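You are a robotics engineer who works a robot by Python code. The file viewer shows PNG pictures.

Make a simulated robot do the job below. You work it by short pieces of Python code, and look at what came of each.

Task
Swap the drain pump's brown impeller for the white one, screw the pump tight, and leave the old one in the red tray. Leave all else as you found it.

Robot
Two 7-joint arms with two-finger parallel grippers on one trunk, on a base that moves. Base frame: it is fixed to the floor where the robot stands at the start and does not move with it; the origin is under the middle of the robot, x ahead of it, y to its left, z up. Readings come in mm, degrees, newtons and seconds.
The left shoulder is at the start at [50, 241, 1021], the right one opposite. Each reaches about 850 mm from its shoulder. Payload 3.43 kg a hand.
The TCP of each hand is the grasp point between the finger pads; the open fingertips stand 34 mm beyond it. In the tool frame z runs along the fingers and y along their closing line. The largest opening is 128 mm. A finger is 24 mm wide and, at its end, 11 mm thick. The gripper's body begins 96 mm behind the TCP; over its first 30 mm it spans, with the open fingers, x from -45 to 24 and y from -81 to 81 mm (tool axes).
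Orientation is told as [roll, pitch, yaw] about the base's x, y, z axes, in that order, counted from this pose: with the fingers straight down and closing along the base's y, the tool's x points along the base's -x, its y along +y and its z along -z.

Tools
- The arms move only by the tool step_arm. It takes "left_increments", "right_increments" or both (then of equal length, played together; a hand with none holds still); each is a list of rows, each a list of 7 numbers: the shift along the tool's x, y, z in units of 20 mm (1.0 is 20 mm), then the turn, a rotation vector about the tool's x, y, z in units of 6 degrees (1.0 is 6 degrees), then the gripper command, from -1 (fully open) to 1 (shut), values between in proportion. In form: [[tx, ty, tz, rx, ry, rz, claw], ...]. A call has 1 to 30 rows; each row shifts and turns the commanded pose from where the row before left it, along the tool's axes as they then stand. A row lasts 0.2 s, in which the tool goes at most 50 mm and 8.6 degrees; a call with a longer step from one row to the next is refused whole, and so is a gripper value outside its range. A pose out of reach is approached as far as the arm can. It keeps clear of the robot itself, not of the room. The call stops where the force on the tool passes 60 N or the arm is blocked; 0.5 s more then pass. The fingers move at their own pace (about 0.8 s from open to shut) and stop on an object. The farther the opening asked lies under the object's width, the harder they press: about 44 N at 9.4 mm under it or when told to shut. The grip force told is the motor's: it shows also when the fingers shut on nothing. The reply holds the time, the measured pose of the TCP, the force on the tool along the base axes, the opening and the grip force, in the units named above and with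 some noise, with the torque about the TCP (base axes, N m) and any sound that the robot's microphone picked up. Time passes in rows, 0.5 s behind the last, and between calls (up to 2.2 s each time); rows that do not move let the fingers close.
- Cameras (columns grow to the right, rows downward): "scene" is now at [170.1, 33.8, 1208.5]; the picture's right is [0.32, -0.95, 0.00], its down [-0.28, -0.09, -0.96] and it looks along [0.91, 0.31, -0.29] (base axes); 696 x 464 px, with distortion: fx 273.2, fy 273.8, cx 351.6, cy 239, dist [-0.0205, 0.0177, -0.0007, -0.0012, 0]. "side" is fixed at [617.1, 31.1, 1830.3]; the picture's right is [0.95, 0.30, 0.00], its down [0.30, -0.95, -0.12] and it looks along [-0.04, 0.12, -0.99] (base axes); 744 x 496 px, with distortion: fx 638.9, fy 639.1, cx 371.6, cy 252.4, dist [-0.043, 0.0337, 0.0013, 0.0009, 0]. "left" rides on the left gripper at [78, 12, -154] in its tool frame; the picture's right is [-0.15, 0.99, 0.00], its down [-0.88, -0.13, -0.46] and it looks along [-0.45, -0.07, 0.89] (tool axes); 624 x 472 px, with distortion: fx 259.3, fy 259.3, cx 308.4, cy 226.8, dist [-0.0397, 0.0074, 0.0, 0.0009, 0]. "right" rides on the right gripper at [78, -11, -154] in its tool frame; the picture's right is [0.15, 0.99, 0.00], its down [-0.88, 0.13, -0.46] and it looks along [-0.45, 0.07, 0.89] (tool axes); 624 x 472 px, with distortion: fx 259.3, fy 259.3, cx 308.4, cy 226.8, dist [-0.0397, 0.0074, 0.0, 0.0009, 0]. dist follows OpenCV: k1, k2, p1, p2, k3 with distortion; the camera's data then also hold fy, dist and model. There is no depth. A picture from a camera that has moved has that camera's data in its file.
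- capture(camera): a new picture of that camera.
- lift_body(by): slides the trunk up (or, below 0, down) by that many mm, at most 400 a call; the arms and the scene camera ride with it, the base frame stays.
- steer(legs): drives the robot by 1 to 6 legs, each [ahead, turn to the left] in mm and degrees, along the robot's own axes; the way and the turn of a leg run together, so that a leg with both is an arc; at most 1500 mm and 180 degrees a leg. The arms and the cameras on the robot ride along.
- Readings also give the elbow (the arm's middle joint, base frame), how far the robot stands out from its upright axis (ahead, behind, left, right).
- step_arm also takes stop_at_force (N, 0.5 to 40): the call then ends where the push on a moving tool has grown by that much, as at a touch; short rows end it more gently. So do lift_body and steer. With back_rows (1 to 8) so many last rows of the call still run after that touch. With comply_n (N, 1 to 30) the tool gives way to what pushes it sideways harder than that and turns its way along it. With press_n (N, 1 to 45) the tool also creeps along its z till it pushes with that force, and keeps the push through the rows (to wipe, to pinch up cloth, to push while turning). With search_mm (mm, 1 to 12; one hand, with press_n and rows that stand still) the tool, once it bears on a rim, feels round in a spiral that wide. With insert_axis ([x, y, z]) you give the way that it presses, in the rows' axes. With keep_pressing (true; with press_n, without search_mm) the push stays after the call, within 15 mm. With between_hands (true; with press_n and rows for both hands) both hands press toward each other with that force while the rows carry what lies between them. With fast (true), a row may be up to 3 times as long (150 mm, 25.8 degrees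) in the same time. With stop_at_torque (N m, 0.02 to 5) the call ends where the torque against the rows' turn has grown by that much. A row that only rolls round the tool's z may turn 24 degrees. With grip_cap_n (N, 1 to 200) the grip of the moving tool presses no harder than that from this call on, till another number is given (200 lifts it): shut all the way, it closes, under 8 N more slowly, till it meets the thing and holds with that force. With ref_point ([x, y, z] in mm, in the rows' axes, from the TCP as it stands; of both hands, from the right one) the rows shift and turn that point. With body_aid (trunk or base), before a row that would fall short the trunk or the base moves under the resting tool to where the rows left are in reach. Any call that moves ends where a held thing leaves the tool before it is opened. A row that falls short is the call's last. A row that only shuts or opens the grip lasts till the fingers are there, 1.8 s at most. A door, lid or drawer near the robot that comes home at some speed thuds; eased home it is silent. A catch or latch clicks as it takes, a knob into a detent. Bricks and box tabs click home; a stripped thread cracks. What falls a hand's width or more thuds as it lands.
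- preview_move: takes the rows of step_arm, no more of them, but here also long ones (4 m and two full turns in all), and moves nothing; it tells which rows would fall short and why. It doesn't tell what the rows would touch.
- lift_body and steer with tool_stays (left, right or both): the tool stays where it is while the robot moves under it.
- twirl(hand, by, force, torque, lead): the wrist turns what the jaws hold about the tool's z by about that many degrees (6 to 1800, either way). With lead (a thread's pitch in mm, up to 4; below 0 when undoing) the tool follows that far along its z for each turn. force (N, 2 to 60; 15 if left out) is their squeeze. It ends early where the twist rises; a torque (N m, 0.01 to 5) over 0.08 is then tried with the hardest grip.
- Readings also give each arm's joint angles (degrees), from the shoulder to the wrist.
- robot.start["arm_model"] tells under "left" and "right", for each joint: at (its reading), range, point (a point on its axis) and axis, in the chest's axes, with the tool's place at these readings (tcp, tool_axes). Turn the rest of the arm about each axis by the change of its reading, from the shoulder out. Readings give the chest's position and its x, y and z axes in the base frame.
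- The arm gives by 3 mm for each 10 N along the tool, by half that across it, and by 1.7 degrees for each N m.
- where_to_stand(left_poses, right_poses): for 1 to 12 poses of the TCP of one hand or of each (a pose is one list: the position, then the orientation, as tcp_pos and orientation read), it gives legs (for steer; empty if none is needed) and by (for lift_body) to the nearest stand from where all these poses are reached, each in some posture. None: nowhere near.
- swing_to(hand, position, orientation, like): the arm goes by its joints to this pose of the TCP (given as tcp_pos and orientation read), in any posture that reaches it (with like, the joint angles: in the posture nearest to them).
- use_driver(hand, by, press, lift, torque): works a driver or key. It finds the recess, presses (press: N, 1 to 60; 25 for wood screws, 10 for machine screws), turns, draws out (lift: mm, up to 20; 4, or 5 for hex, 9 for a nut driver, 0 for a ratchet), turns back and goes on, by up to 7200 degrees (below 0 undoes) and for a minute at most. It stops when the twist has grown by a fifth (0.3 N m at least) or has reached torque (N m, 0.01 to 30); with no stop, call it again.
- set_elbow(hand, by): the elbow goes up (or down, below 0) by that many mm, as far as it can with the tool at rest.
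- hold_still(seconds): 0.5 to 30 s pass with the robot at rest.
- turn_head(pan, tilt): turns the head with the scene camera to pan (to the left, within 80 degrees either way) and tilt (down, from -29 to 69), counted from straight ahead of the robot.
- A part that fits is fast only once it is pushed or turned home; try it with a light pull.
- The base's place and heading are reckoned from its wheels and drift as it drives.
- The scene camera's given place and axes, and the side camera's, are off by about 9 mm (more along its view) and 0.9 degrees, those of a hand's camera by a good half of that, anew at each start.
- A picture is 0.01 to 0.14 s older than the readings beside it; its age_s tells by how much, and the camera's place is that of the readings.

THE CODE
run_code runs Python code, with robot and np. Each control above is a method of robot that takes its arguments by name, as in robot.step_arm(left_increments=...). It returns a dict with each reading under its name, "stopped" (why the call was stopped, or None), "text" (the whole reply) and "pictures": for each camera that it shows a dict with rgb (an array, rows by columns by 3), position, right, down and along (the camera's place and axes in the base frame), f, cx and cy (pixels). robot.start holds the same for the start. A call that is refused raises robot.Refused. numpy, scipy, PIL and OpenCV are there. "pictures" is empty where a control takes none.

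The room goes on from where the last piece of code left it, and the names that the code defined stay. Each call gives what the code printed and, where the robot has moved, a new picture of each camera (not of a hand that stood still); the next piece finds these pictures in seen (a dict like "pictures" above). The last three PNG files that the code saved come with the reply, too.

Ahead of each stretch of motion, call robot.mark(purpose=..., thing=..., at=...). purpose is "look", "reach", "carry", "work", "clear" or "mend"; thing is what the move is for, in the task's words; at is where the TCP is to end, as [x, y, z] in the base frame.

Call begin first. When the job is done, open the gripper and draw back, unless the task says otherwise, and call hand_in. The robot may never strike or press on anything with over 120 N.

Request:
begin()

```text
The code runs in /workdir/runs/start0.
clock: 0.0
left_tcp_pos: [390.2, 203.2, 1077.3]
left_orientation: [-0.1, 0.0, 0.1]
left_force: [0.0, -0.5, -0.9]
left_ft_torque: [-0.02, 0.03, 0.01]
left_grip_width: 127.8
left_finger_force: 0.0
left_joint angles: [128.2, 40.6, -86.7, 92.6, 122.8, -115.2, 60.5]
left_elbow: [244.3, 427.0, 1178.0]
right_tcp_pos: [345.1, -138.4, 1073.6]
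right_orientation: [0.0, 0.0, 0.0]
right_force: [0.1, 0.8, 0.5]
right_ft_torque: [0.03, -0.01, 0.03]
right_grip_width: 127.9
right_finger_force: 0.1
right_joint angles: [122.9, 33.5, -75.2, 99.2, -54.3, 115.2, -102.3]
right_elbow: [274.1, -395.4, 1170.0]
trunk travel left (down, up): [-192.0, 209.0]
robot x, y, heading: [-0.3, -0.6, 0.1]
stands out: [437.0, 280.0, 491.0, 462.0]
chest position: [-0.8, 0.7, 1021.1]
chest axes: [[1.0, 0.0, 0.0], [0.0, 1.0, 0.0], [0.0, 0.0, 1.0]]
head pan, tilt: [18.7, 17.0]
at 0 s; pictures: scene, right, left, side
```

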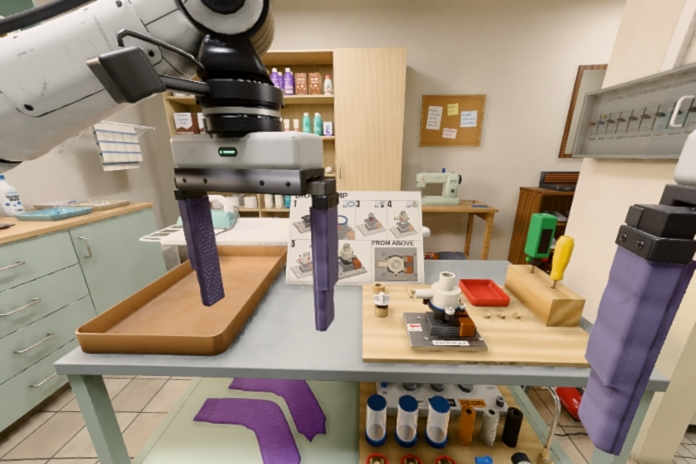

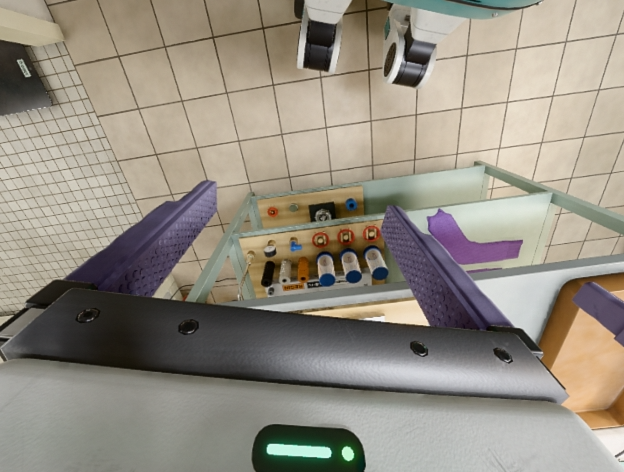

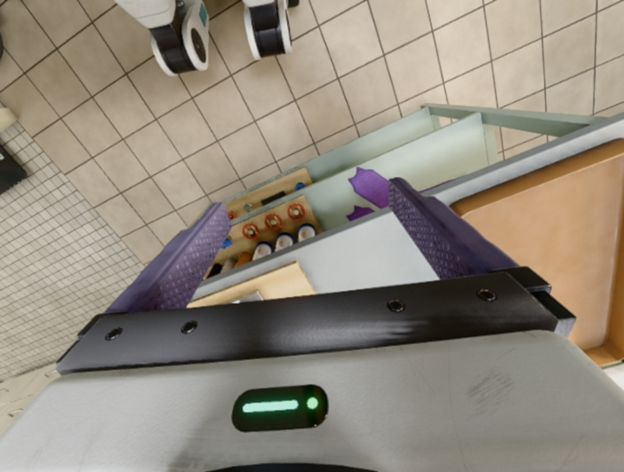

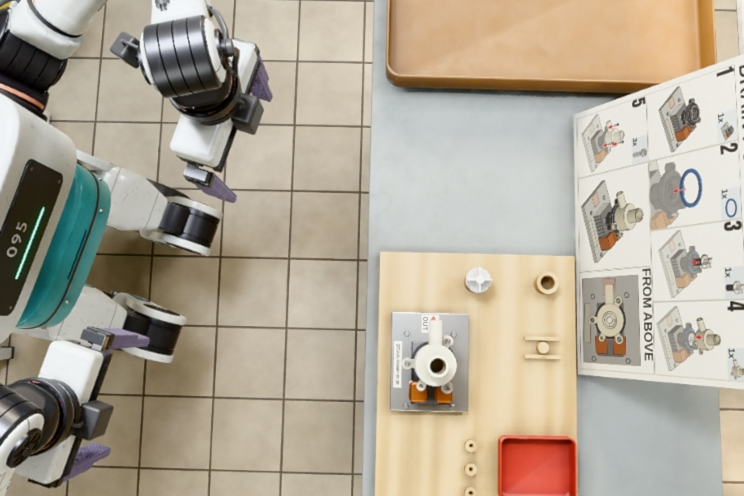

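```python
import cv2, json
from PIL import Image
print(robot.start.keys())
P=robot.start['pictures']
for k,v in P.items():
    print(k,{a:(b if a!='rgb' else b.shape) for a,b in v.items()})
def crop(p,x0,y0,x1,y1,s,name):
    im=p['rgb'] if isinstance(p,dict) else p
    c=im[y0:y1,x0:x1]
    c=cv2.resize(c,None,fx=s,fy=s,interpolation=cv2.INTER_CUBIC)
    Image.fromarray(c).save(name); return c
crop(P['side'],370,240,600,496,4,'a.png')
c=crop(P['side'],560,50,744,400,4,'b.png'); Image.fromarray(np.rot90(c).copy()).save('b.png')
crop(P['scene'],280,180,620,380,4,'c.png')
print(robot.start['arm_model'])
```

```text
dict_keys(['stopped', 'text', 'clock', 'left_tcp_pos', 'left_orientation', 'left_force', 'left_ft_torque', 'left_grip_width', 'left_finger_force', 'left_joint angles', 'left_elbow', 'right_tcp_pos', 'right_orientation', 'right_force', 'right_ft_torque', 'right_grip_width', 'right_finger_force', 'right_joint angles', 'right_elbow', 'trunk travel left (down, up)', 'robot x, y, heading', 'stands out', 'chest position', 'chest axes', 'head pan, tilt', 'pictures', 'arm_model'])
scene {'position': array([ 170.1,   33.8, 1208.5]), 'right': array([ 0.3198, -0.9475,  0.    ]), 'down': array([-0.2776, -0.0937, -0.9561]), 'along': array([ 0.9059,  0.3058, -0.2929]), 'f': 273.2, 'cx': 351.6, 'cy': 239.0, 'fy': 273.8, 'dist': array([-0.0205,  0.0177, -0.0007, -0.0012,  0.    ]), 'model': 'radial', 'age_s': 0.128, 'rgb': (464, 696, 3)}
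right {'position': array([ 268.9, -150.3, 1228.3]), 'right': array([-1.464e-01,  9.892e-01, -5.000e-04]), 'down': array([0.8795, 0.1304, 0.4576]), 'along': array([ 0.4526,  0.0665, -0.8892]), 'f': 259.3, 'cx': 308.4, 'cy': 226.8, 'fy': 259.3, 'dist': array([-0.0397,  0.0074,  0.    ,  0.0009,  0.    ]), 'model': 'radial', 'age_s': 0.104, 'rgb': (472, 624, 3)}
left {'position': array([ 312.7,  215.3, 1229.5]), 'right': array([1.439e-01, 9.896e-01, 1.000e-04]), 'down': array([ 0.8807, -0.128 ,  0.456 ]), 'along': array([ 0.4513, -0.0655, -0.89  ]), 'f': 259.3, 'cx': 308.4, 'cy': 226.8, 'fy': 259.3, 'dist': array([-0.0397,  0.0074,  0.    ,  0.0009,  0.    ]), 'model': 'radial', 'age_s': 0.134, 'rgb': (472, 624, 3)}
side {'position': array([ 617.1,   31.1, 1830.3]), 'right': array([0.9532, 0.3023, 0.    ]), 'down': array([ 0.3   , -0.9459, -0.1233]), 'along': array([-0.0373,  0.1175, -0.9924]), 'f': 638.9, 'cx': 371.6, 'cy': 252.4, 'fy': 639.1, 'dist': array([-0.043 ,  0.0337,  0.0013,  0.0009,  0.    ]), 'model': 'radial', 'age_s': 0.106, 'rgb': (496, 744, 3)}
{'left': {'at': [128.23, 40.57, -86.66, 92.59, 122.8, -115.17, 60.53], 'range': [[-66.0, 170.0], [-23.0, 147.0], [-147.0, 147.0], [2.0, 144.0], [-164.0, 164.0], [-115.0, 115.0], [-172.0, 172.0]], 'point': [[50.0, 176.7, 0.0], [50.0, 241.1, 0.0], [105.5, 301.6, 43.7], [244.5, 427.6, 154.7], [299.7, 364.3, 205.4], [390.8, 203.8, 292.2], [390.8, 203.8, 237.2]], 'axis': [[0.0, -1.0, 0.0], [-0.6188, 0.0, 0.7855], [-0.5967, -0.6503, -0.4701], [0.6475, -0.0443, -0.7607], [-0.4465, 0.787, -0.4258], [-0.8699, -0.4933, 0.0003], [0.0, 0.0007, 1.0]], 'slides': [False, False, False, False, False, False, False], 'tcp': [390.8, 203.6, 56.2], 'tool_axes': [[-1.0, -0.0015, 0.0], [-0.0015, 1.0, -0.0007], [0.0, -0.0007, -1.0]]}, 'right':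 {'at': [122.93, 33.49, -75.19, 99.24, -54.28, 115.16, -102.28], 'range': [[-66.0, 170.0], [-23.0, 147.0], [-147.0, 147.0], [2.0, 144.0], [-164.0, 164.0], [-115.0, 115.0], [-172.0, 172.0]], 'point': [[50.0, -176.8, 0.0], [50.0, -241.2, 0.0], [115.1, -292.5, 42.2], [273.2, -396.1, 150.6], [306.5, -319.5, 202.0], [345.7, -139.1, 288.7], [345.7, -139.1, 233.7]], 'axis': [[0.0, -1.0, 0.0], [0.5436, 0.0, -0.8394], [0.7, -0.5518, 0.4533], [-0.6439, -0.2132, 0.7348], [0.1925, 0.8844, 0.4252], [-0.9771, 0.2127, 0.0], [0.0, 0.0001, -1.0]], 'slides': [False, False, False, False, False, False, False], 'tcp': [345.7, -139.1, 52.7], 'tool_axes': [[-1.0, 0.0001, 0.0], [0.0001, 1.0, 0.0001], [0.0, 0.0001, -1.0]]}}
at 0 s; pictures: a.png, b.png, c.png
```

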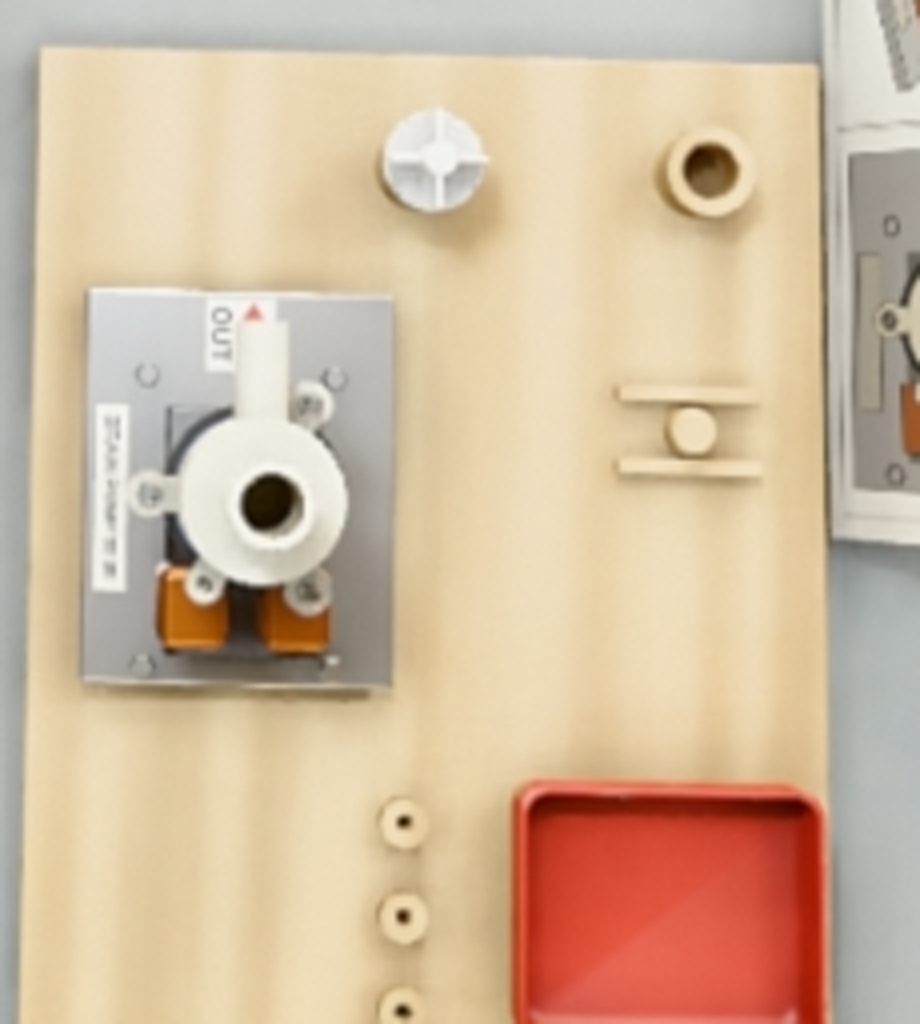

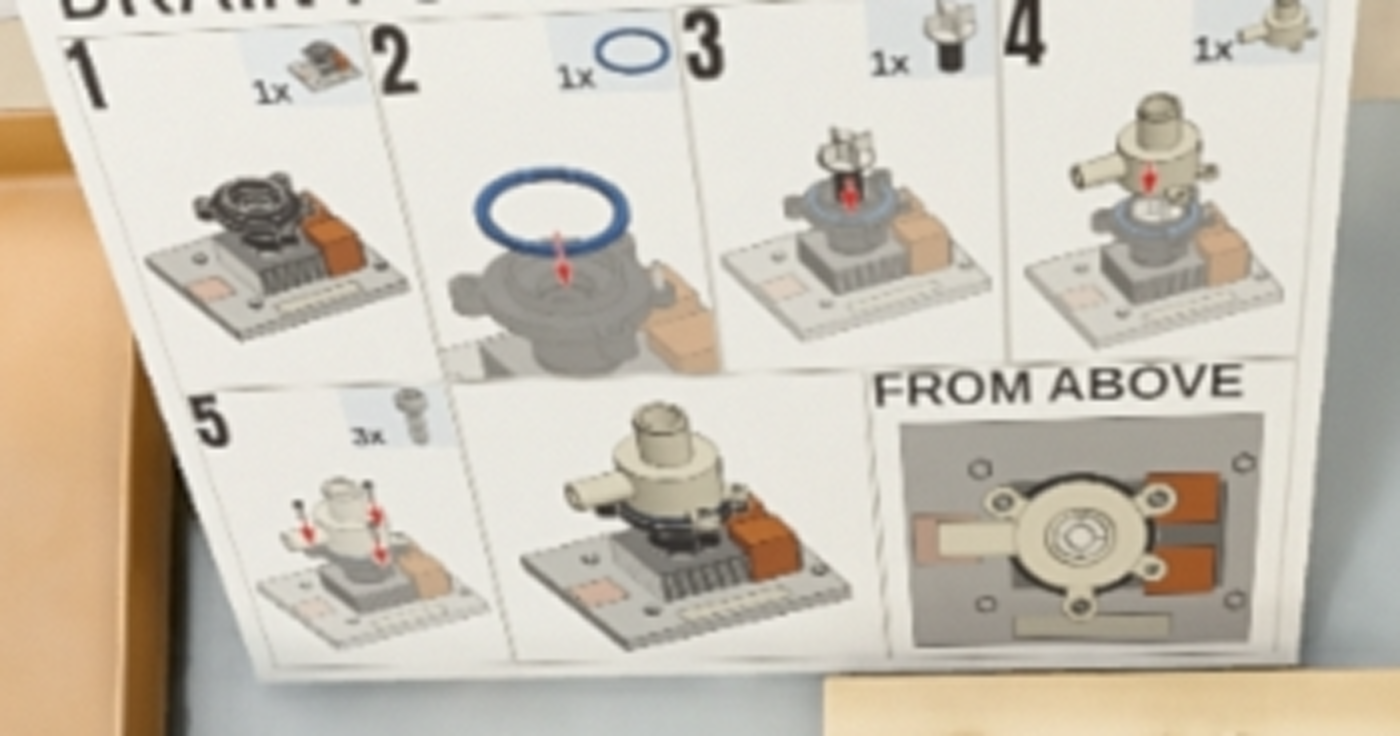

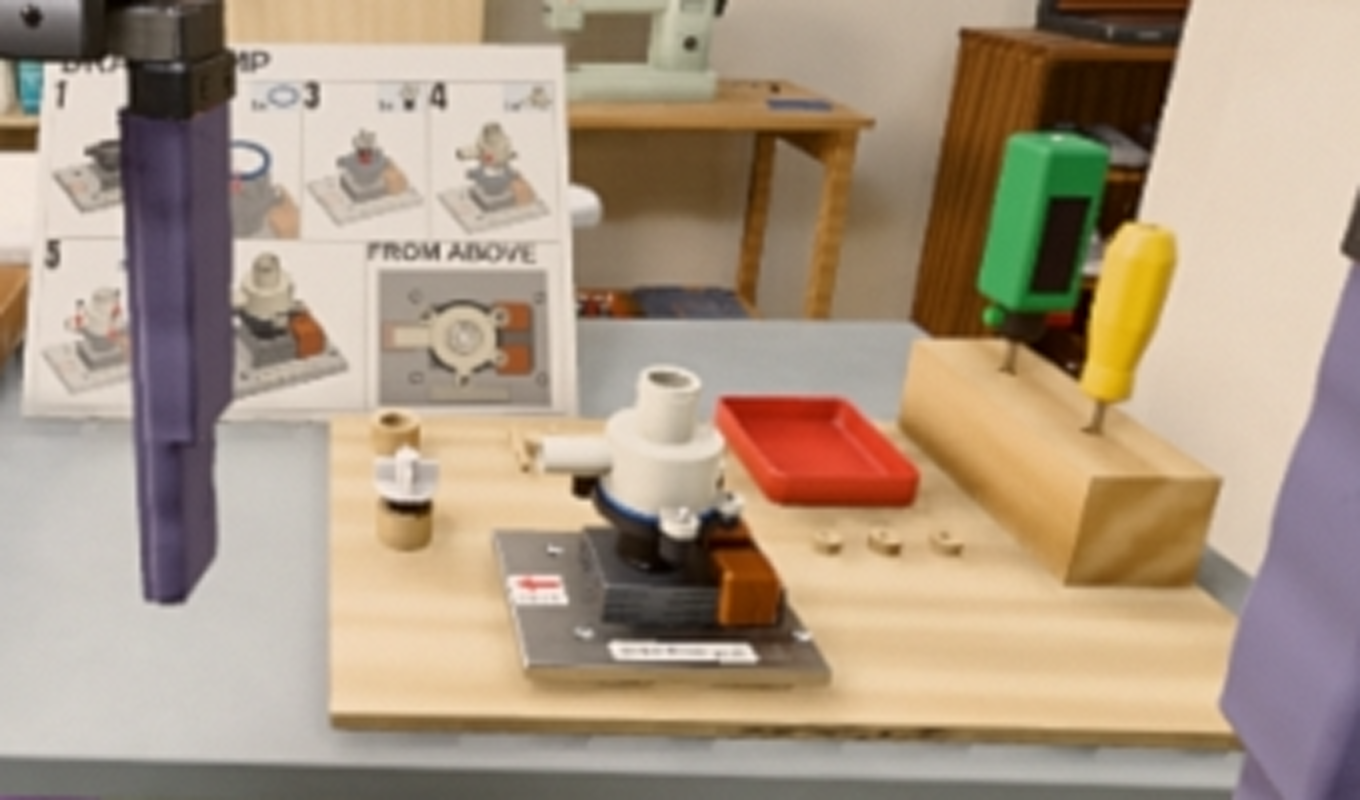

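```python
from scipy.spatial.transform import Rotation as Rot
np.set_printoptions(precision=2,suppress=True,linewidth=160)
def Kof(p): return np.array([[p['f'],0,p['cx']],[0,p['fy'],p['cy']],[0,0,1.]])
def Rof(p):
    M=np.stack([p['right'],p['down'],p['along']],1); u,s,vt=np.linalg.svd(M); return u@vt
def ray(p,u,v):
    n=cv2.undistortPoints(np.array([[[u,v]]],float),Kof(p),np.array(p['dist'],float))[0,0]
    d=Rof(p)@np.array([n[0],n[1],1.]); return np.array(p['position'],float),d/np.linalg.norm(d)
def proj(p,X):
    X=np.atleast_2d(np.array(X,float)); Xc=(X-p['position'])@Rof(p)
    return cv2.projectPoints(Xc,np.zeros(3),np.zeros(3),Kof(p),np.array(p['dist'],float))[0][:,0]
def onz(p,u,v,z):
    o,d=ray(p,u,v); return o+d*(z-o[2])/d[2]
def tri(*obs):
    A=np.zeros((3,3));b=np.zeros(3);rs=[]
    for p,u,v in obs:
        o,d=ray(p,u,v); M=np.eye(3)-np.outer(d,d); A+=M;b+=M@o; rs.append((o,M))
    X=np.linalg.solve(A,b); return X,np.array([np.linalg.norm(M@(X-o)) for o,M in rs])
def avg(cam,n=8):
    ps=[robot.capture(camera=cam)['pictures'][cam] for i in range(n)]
    q=dict(ps[0]); q['rgb']=np.mean([p['rgb'].astype(float) for p in ps],0).round().astype(np.uint8)
    for k in ['position','right','down','along']: q[k]=np.mean([p[k] for p in ps],0)
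    return q
r=robot.capture(camera='side'); print(r['text'])
S0=avg('side');C0=avg('scene')
print(robot.capture(camera='side')['text'])
def sa(x,y): return (S0,370+(x+.5)/4-.5,240+(y+.5)/4-.5)
def ca(x,y): return (C0,280+(x+.5)/4-.5,180+(y+.5)/4-.5)
for n,a,b in [('board nl',(41,46),(331,714)),('plate nl',(88,290),(528,668)),('plate nr',(84,682),(830,672)),('plate fl',(394,296),(494,532)),('inlet',(273,503),(669,377)),('imp top',(438,160),(406,453)),('cup',(709,170),(396,417)),('h1',(404,822),(828,537)),('h2',(403,916),(885,537)),('h3',(402,1011),(947,537)),('screw near',(150,494),(680,515)),('tray nl',(517,785),(772,478)),('tray fl',(825,788),(718,398))]:
    print(n,*tri(sa(*a),ca(*b)))
crop(S0,380,300,480,420,9,'a.png')
crop(C0,500,200,600,330,8,'b.png')
crop(C0,360,260,500,360,9,'c.png')
```

```text
taken
taken
board nl [591.53 154.47 832.84] [0.62 0.62]
plate nl [637.35  67.36 847.06] [1.53 1.53]
plate nr [679.47 -73.86 848.28] [1.97 1.97]
plate fl [749.44 100.73 850.57] [1.17 1.17]
inlet [713.39  14.21 978.85] [1.4 1.4]
imp top [744.27 152.27 896.44] [1.23 1.23]
cup [847.53 182.66 866.85] [0.38 0.38]
h1 [808.91 -87.39 849.02] [2.62 2.62]
h2 [ 818.18 -119.77  849.78] [2.23 2.23]
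h3 [ 827.15 -153.26  851.18] [3.02 3.02]
screw near [677.73   3.2  922.03] [1.34 1.34]
tray nl [841.94 -58.58 865.32] [0.98 0.98]
tray fl [950.34 -27.87 867.13] [3.41 3.41]
at 0 s; pictures: a.png, b.png, c.png
```

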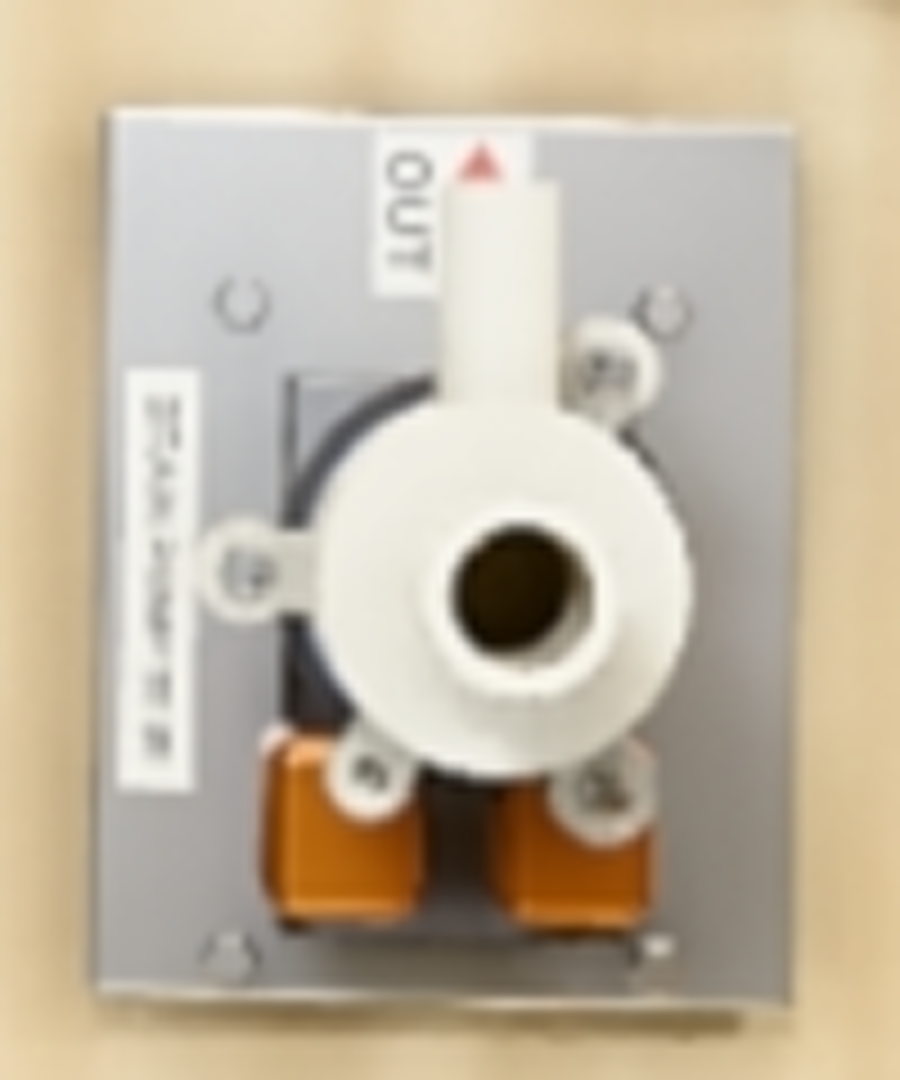

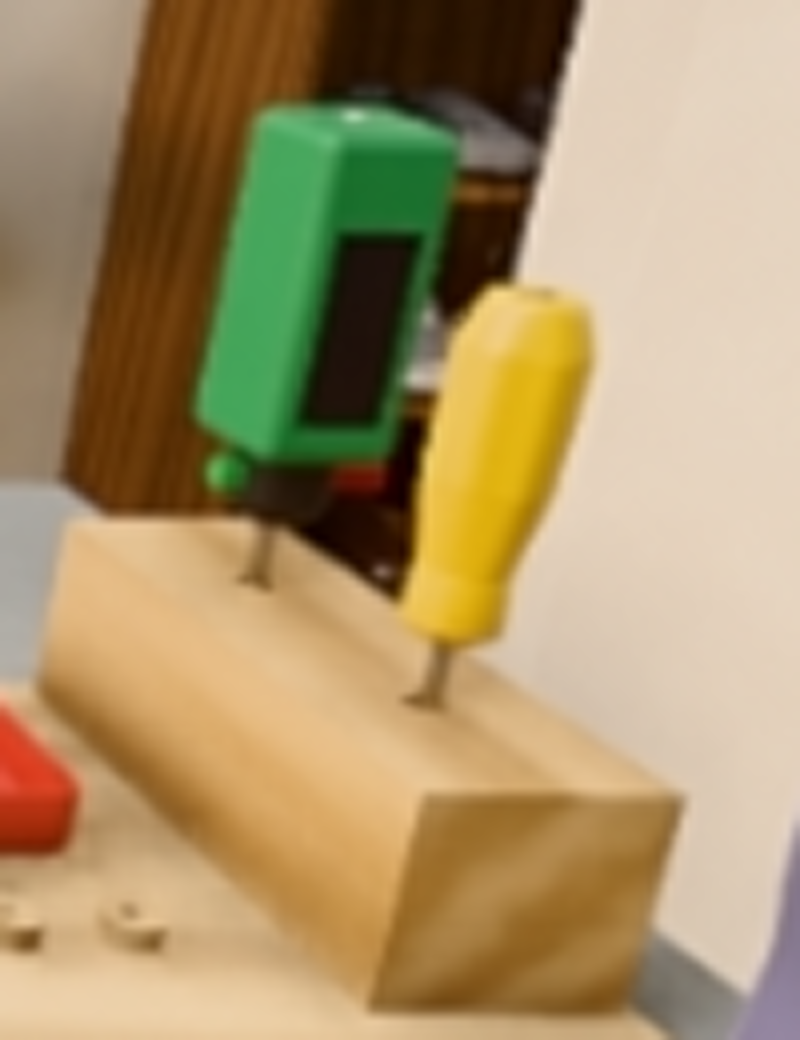

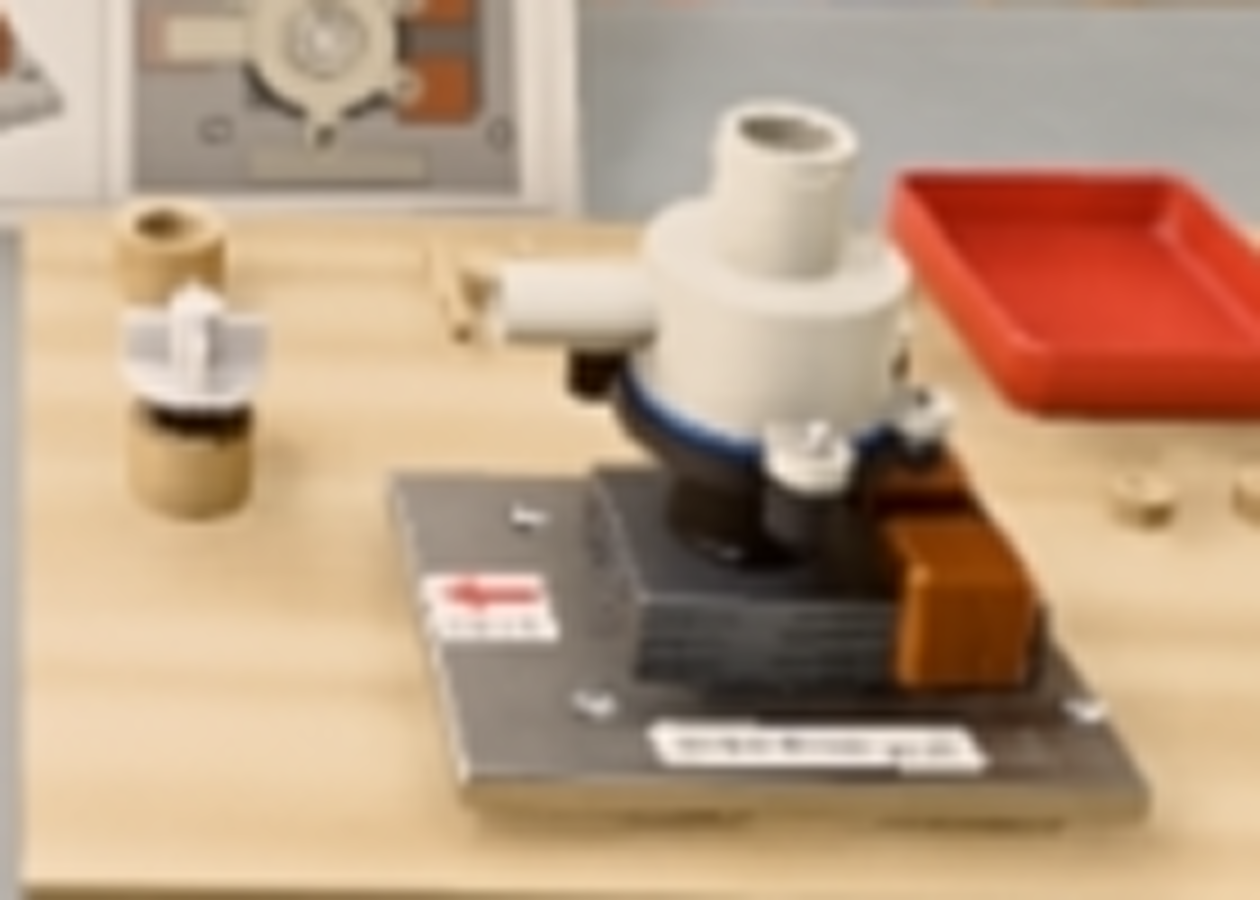

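```python
th=np.radians(16.6); U=np.array([np.cos(th),np.sin(th),0]);V=np.array([-np.sin(th),np.cos(th),0]);Z=np.array([0,0,1.])
def uv(X): X=np.array(X,float); return np.stack([X@U,X@V,X@Z],-1)
def xy(u,v,z): return u*U+v*V+z*Z
def cb(x,y): return (500+(x+.5)/8-.5,200+(y+.5)/8-.5)
for n,q in [('blk nl',(372,1008)),('blk nr',(632,1012)),('blk fl',(38,685))]:
    print(n,uv(onz(C0,*cb(*q),838)))
for z in (890,895,900,905):
    print(z,[uv(onz(C0,*cb(*q),z)) for q in [(425,796),(684,797),(68,520),(257,582),(424,702)]])
print('table edge',uv(onz(S0,369,250,826)),uv(onz(S0,363,490,826)))
print('wheel',uv(onz(S0,220,230,100)),uv(onz(S0,183,330,100)),onz(S0,220,230,100),onz(S0,183,330,100))
for n,X in [('pump',[713.39,14.21,978.85]),('imp',[744.27,152.27,896.44]),('cup',[847.5,182.7,867]),('h1',[808.91,-87.39,849.02]),('h3',[827.15,-153.26,851.18]),('tray nl',[841.94,-58.58,865.32]),('tray fl',[950.34,-27.87,867.13])]: print(n,uv(X))
o,d=ray(C0,*cb(355,116))
for t in range(700,860,20): print(uv(o+d*t))
print('sheet',uv(onz(S0,578,375,830)),uv(onz(S0,574,116,830)))
o,d=ray(C0,421,191.5)
for t in range(760,900,20): print(uv(o+d*t),proj(S0,o+d*t))
```

```text
blk nl [ 722.61 -441.76  838.  ]
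blk nr [ 723.37 -514.43  838.  ]
blk fl [ 925.71 -447.49  838.  ]
890 [array([ 751.4 , -464.39,  890.  ]), array([ 753.47, -539.11,  890.  ]), array([ 961.45, -467.91,  890.  ]), array([ 904.65, -506.07,  890.  ]), array([ 811.78, -503.75,  890.  ])]
895 [array([ 742.31, -457.36,  895.  ]), array([ 744.36, -530.9 ,  895.  ]), array([ 949.07, -460.82,  895.  ]), array([ 893.16, -498.38,  895.  ]), array([ 801.75, -496.09,  895.  ])]
900 [array([ 733.23, -450.32,  900.  ]), array([ 735.24, -522.69,  900.  ]), array([ 936.68, -453.73,  900.  ]), array([ 881.67, -490.69,  900.  ]), array([ 791.71, -488.44,  900.  ])]
905 [array([ 724.14, -443.28,  905.  ]), array([ 726.12, -514.48,  905.  ]), array([ 924.3 , -446.64,  905.  ]), array([ 870.18, -483.  ,  905.  ]), array([ 781.68, -480.78,  905.  ])]
table edge [593.89 -17.98 826.  ] [ 591.21 -385.67  826.  ]
wheel [178.64 123.35 100.  ] [  90.87 -151.21  100.  ] [135.95 169.24 100.  ] [ 130.28 -118.95  100.  ]
pump [ 687.72 -190.19  978.85]
imp [756.75 -66.71 896.44]
cup [864.37 -67.04 867.  ]
h1 [ 750.23 -314.84  849.02]
h3 [ 748.89 -383.18  851.18]
tray nl [ 790.11 -296.67  865.32]
tray fl [ 902.77 -298.21  867.13]
[ 746.26 -400.   1091.49]
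[ 762.65 -410.97 1088.15]
[ 779.03 -421.94 1084.81]
[ 795.42 -432.9  1081.46]
[ 811.81 -443.87 1078.12]
[ 828.2  -454.83 1074.78]
[ 844.59 -465.8  1071.43]
[ 860.98 -476.77 1068.09]
sheet [ 920.65 -207.6   830.  ] [923.93 207.64 830.  ]
[ 910.19 -174.87 1116.42] [[650.54 362.13]]
[ 929.6  -179.05 1114.  ] [[667.01 366.08]]
[ 949.01 -183.22 1111.58] [[683.38 370.02]]
[ 968.42 -187.4  1109.15] [[699.65 373.93]]
[ 987.83 -191.58 1106.73] [[715.82 377.82]]
[1007.24 -195.75 1104.31] [[731.91 381.69]]
[1026.65 -199.93 1101.88] [[747.91 385.54]]
at 0 s; pictures: none, as the robot has not moved
```

```python
crop(C0,520,40,696,464,3,'a.png')
print(uv(onz(C0,650,440,0)),uv(onz(C0,575,400,0)),uv(onz(P['right'],62,45,0)),uv(onz(P['right'],50,105,0)))
AM=robot.start['arm_model']
def fk(hand,q):
    m=AM[hand]; R=np.eye(3);t=np.zeros(3); pts=[]
    for i in range(7):
        a=np.array(m['axis'][i]);a/=np.linalg.norm(a);p=np.array(m['point'][i])
        pts.append(R@p+t)
        Ri=Rot.from_rotvec(a*np.radians(q[i]-m['at'][i])).as_matrix()
        t=R@(p-Ri@p)+t; R=R@Ri
    return R@np.array(m['tcp'])+t, R@np.array(m['tool_axes']).T, np.array(pts)
R0=np.diag([-1.,1,-1])
def ori2R(o): return Rot.from_euler('xyz',o,degrees=True).as_matrix()@R0
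def R2ori(R): return Rot.from_matrix(R@R0.T).as_euler('xyz',degrees=True)
from scipy.optimize import least_squares
def ik(hand,p,R,q0=None):
    m=AM[hand]; lo,hi=np.array(m['range']).T; q0=np.clip(np.array(m['at'] if q0 is None else q0,float),lo+1,hi-1)
    def f(q):
        a,b,_=fk(hand,q); return np.r_[a-p,Rot.from_matrix(b@R.T).as_rotvec()*300,(q-q0)*0.002,0.3*((q-(lo+hi)/2)/((hi-lo)/2))**4]
    s=least_squares(f,q0,bounds=(lo,hi),max_nfev=80); return s.x,np.linalg.norm(s.fun[:6]),fk(hand,s.x)[2][3]
for (bu,bv,bz) in [(250,-260,1121),(290,-260,1171),(290,-260,1100)]:
    print('stand',bu,bv,bz)
    for h,n,p,o in [('right','drv',(870,-483,1030),(0,0,-90)),('right','drv',(870,-483,1030),(0,0,90)),('right','drv up',(870,-483,1150),(0,0,-90)),('right','screw',(650,-190,1090),(0,0,-90)),('right','screw up',(650,-190,1180),(0,0,-90)),('right','hold',(750,-350,1020),(0,0,-90)),('left','pump',(688,-190,940),(0,0,0)),('left','imp',(757,-67,900),(0,0,0)),('left','tray',(845,-350,900),(0,0,0))]:
        q,e,el=ik(h,np.array(p)-[bu,bv,bz],ori2R(o)); print(h,n,o,q.round(),round(e,1),(el+[bu,bv,bz]).round())
```

```text
[ 1129.37 -1305.66     0.  ] [ 1314.94 -1134.45     0.  ] [ -121.62 -1183.11     0.  ] [   74.99 -1362.05     0.  ]
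stand 250 -260 1121
right drv (0, 0, -90) [ 109.   17. -106.   39.  -70.   98.  -69.] 0.0 [ 587. -572. 1217.]
right drv (0, 0, 90) [ 139.   21. -147.  111.  -94.   42. -172.] 221.3 [ 506. -603. 1330.]
right drv up (0, 0, -90) [115.   2. -92.   8. -85. 113. -84.] 14.3 [ 581. -492. 1253.]
right screw (0, 0, -90) [ 128.   -2. -100.   74.  -51.   91.  -17.] 0.0 [ 547. -472. 1307.]
right screw up (0, 0, -90) [ 137.   -6. -101.   58.  -42.  102.  -25.] 0.0 [ 513. -447. 1340.]
right hold (0, 0, -90) [ 116.   20. -104.   80.  -66.   90.  -33.] 0.0 [ 570. -591. 1246.]
left pump (0, 0, 0) [ 107.   24. -100.   99.  104.  -84.   73.] 0.0 [ 580.   90. 1201.]
left imp (0, 0, 0) [ 100.   37. -101.   90.   98.  -85.   51.] 0.0 [ 555.  154. 1161.]
left tray (0, 0, 0) [ 92. -23. -90.  16.  91. -89.  39.] 22.3 [ 578. -158. 1129.]
stand 290 -260 1171
right drv (0, 0, -90) [ 108.   29. -104.   64.  -74.   92.  -56.] 0.0 [ 610. -633. 1251.]
right drv (0, 0, 90) [ 136.   22. -147.  115.  -95.   43. -172.] 189.8 [ 554. -610. 1368.]
right drv up (0, 0, -90) [ 120.   21. -110.   49.  -63.  102.  -64.] 0.0 [ 600. -594. 1314.]
right screw (0, 0, -90) [124.   1. -98.  88. -55.  85.  -7.] 0.0 [ 598. -486. 1343.]
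right screw up (0, 0, -90) [134.  -1. -98.  77. -45.  93. -14.] 0.0 [ 563. -476. 1386.]
right hold (0, 0, -90) [ 112.   25. -103.   94.  -71.   85.  -24.] 0.0 [ 610. -615. 1274.]
left pump (0, 0, 0) [ 101.   26. -101.  109.   97.  -81.   81.] 0.0 [ 623.  100. 1220.]
left imp (0, 0, 0) [  93.   42. -101.  100.   91.  -81.   58.] 0.0 [ 583.  174. 1182.]
left tray (0, 0, 0) [ 87. -21. -94.  24.  92. -86.  46.] 0.0 [ 621. -150. 1155.]
stand 290 -260 1100
right drv (0, 0, -90) [ 116.   25. -108.   57.  -67.   97.  -60.] 0.0 [ 603. -614. 1221.]
right drv (0, 0, 90) [ 108.   35.  -89.  108.  -90.   98. -172.] 214.9 [ 592. -664. 1181.]
right drv up (0, 0, -90) [ 123.   10. -113.   27.  -61.  112.  -75.] 0.0 [ 601. -539. 1263.]
right screw (0, 0, -90) [132.  -0. -98.  80. -47.  91. -13.] 0.0 [ 571. -479. 1307.]
right screw up (0, 0, -90) [141.  -5. -99.  63. -39. 102. -21.] 0.0 [ 535. -457. 1337.]
right hold (0, 0, -90) [ 121.   23. -105.   89.  -61.   90.  -28.] 0.0 [ 592. -606. 1248.]
left pump (0, 0, 0) [ 111.   26. -100.  107.  108.  -85.   79.] 0.0 [ 610.  100. 1198.]
left imp (0, 0, 0) [ 104.   42. -102.  100.  100.  -86.   57.] 0.0 [ 578.  174. 1155.]
left tray (0, 0, 0) [ 95. -21. -94.  24.  98. -92.  45.] 0.0 [ 621. -150. 1124.]
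at 0 s; pictures: a.png
```

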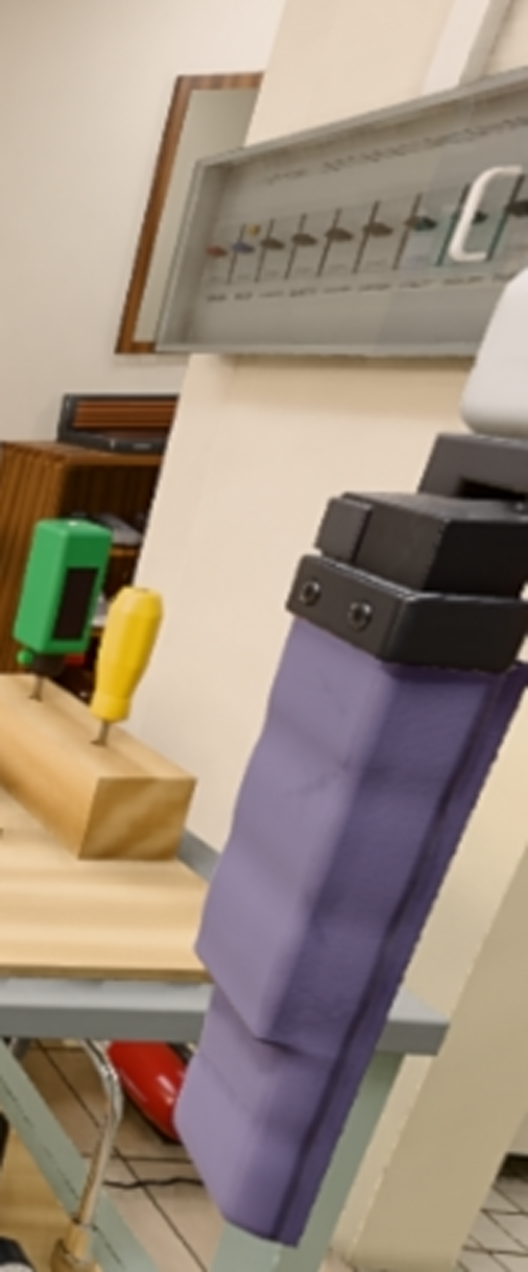

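```python
def show(r,keys=None):
    print(r['text'])
tgt=xy(290,-245,0); b=np.degrees(np.arctan2(tgt[1],tgt[0]))
robot.mark(purpose='reach',thing='drain pump and its screwdriver',at=xy(290+345,-245-138,1224).tolist())
r=robot.lift_body(by=150); print(r['stopped'])
r=robot.steer(legs=[[0,b],[float(np.linalg.norm(tgt)),0],[0,16.6-b]]); print(r['stopped'])
r=robot.turn_head(pan=-8,tilt=48); show(r)
```

```text
None
None
clock: 9.4
left_tcp_pos: [676.0, 151.2, 1227.2]
left_orientation: [0.0, 0.0, 15.9]
left_force: [0.0, 0.8, -0.7]
left_ft_torque: [0.04, 0.0, -0.02]
left_grip_width: 127.8
left_finger_force: 0.0
left_joint angles: [128.1, 40.5, -86.5, 92.5, 122.7, -115.3, 60.6]
left_elbow: [474.5, 325.8, 1323.9]
right_tcp_pos: [726.5, -189.7, 1224.7]
right_orientation: [0.0, 0.0, 16.1]
right_force: [-0.5, 0.1, -0.1]
right_ft_torque: [0.02, 0.01, -0.01]
right_grip_width: 127.9
right_finger_force: 0.0
right_joint angles: [122.9, 33.4, -75.0, 99.2, -54.3, 115.3, -102.2]
right_elbow: [732.6, -458.8, 1322.2]
trunk travel left (down, up): [-342.0, 59.0]
robot x, y, heading: [354.6, -154.4, 16.0]
stands out: [437.0, 280.0, 491.0, 462.0]
chest position: [356.2, -151.5, 1171.0]
chest axes: [[0.9615, 0.2749, 0.0], [-0.2749, 0.9615, 0.0], [0.0, 0.0, 1.0]]
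head pan, tilt: [-8.1, 48.0]
at 9 s; pictures: scene, right, left, side
```

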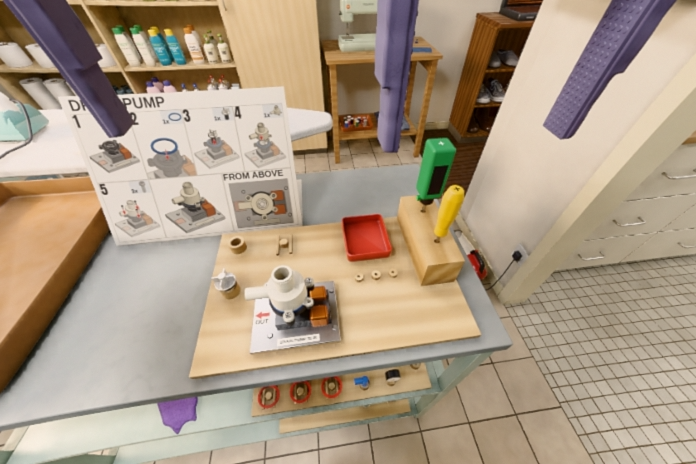

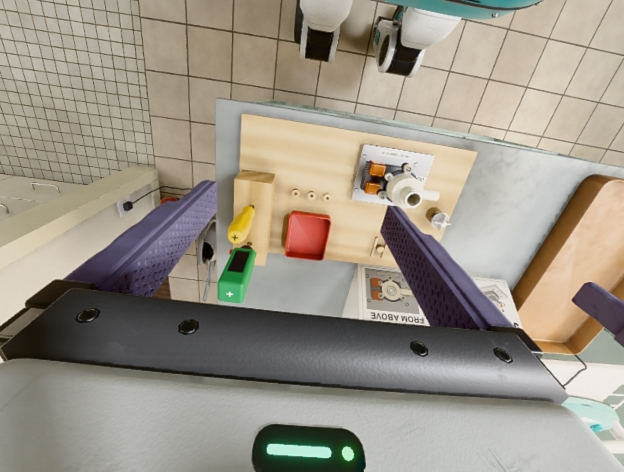

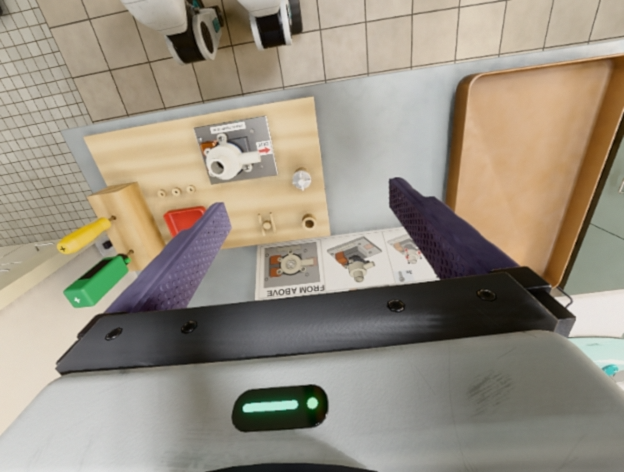

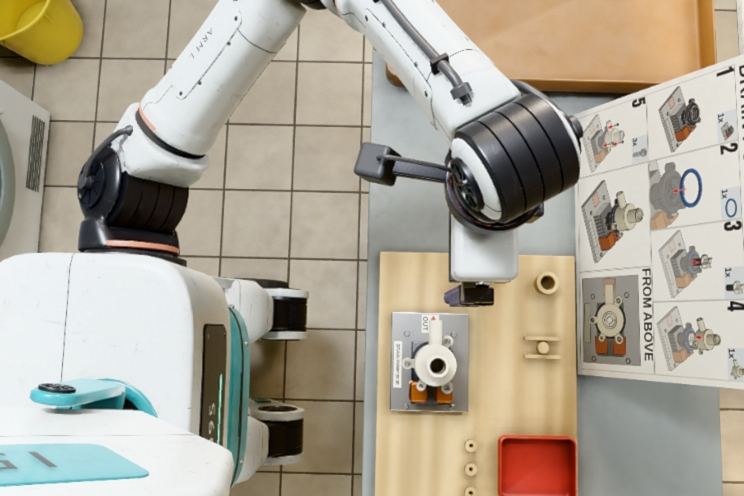

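```python
IM={}
IM['S0']=S0;IM['C0']=C0
IM['C1']=avg('scene',12);IM['R1']=avg('right',12);IM['L1']=avg('left',12)
last=r
print(np.array([robot.capture(camera='right')['pictures']['right']['position'] for i in range(4)]))
print(robot.capture(camera='right').keys())
crop(IM['C1'],180,130,490,390,4,'a.png')
crop(IM['R1'],205,100,485,310,5,'b.png')
crop(IM['L1'],50,85,340,315,5,'c.png')
```

```text
[[ 655.7 -222.9 1377. ]
 [ 655.7 -222.9 1377. ]
 [ 655.7 -222.9 1377. ]
 [ 655.7 -222.9 1377. ]]
dict_keys(['stopped', 'text', 'taken', 'pictures'])
at 9 s; pictures: a.png, b.png, c.png
```

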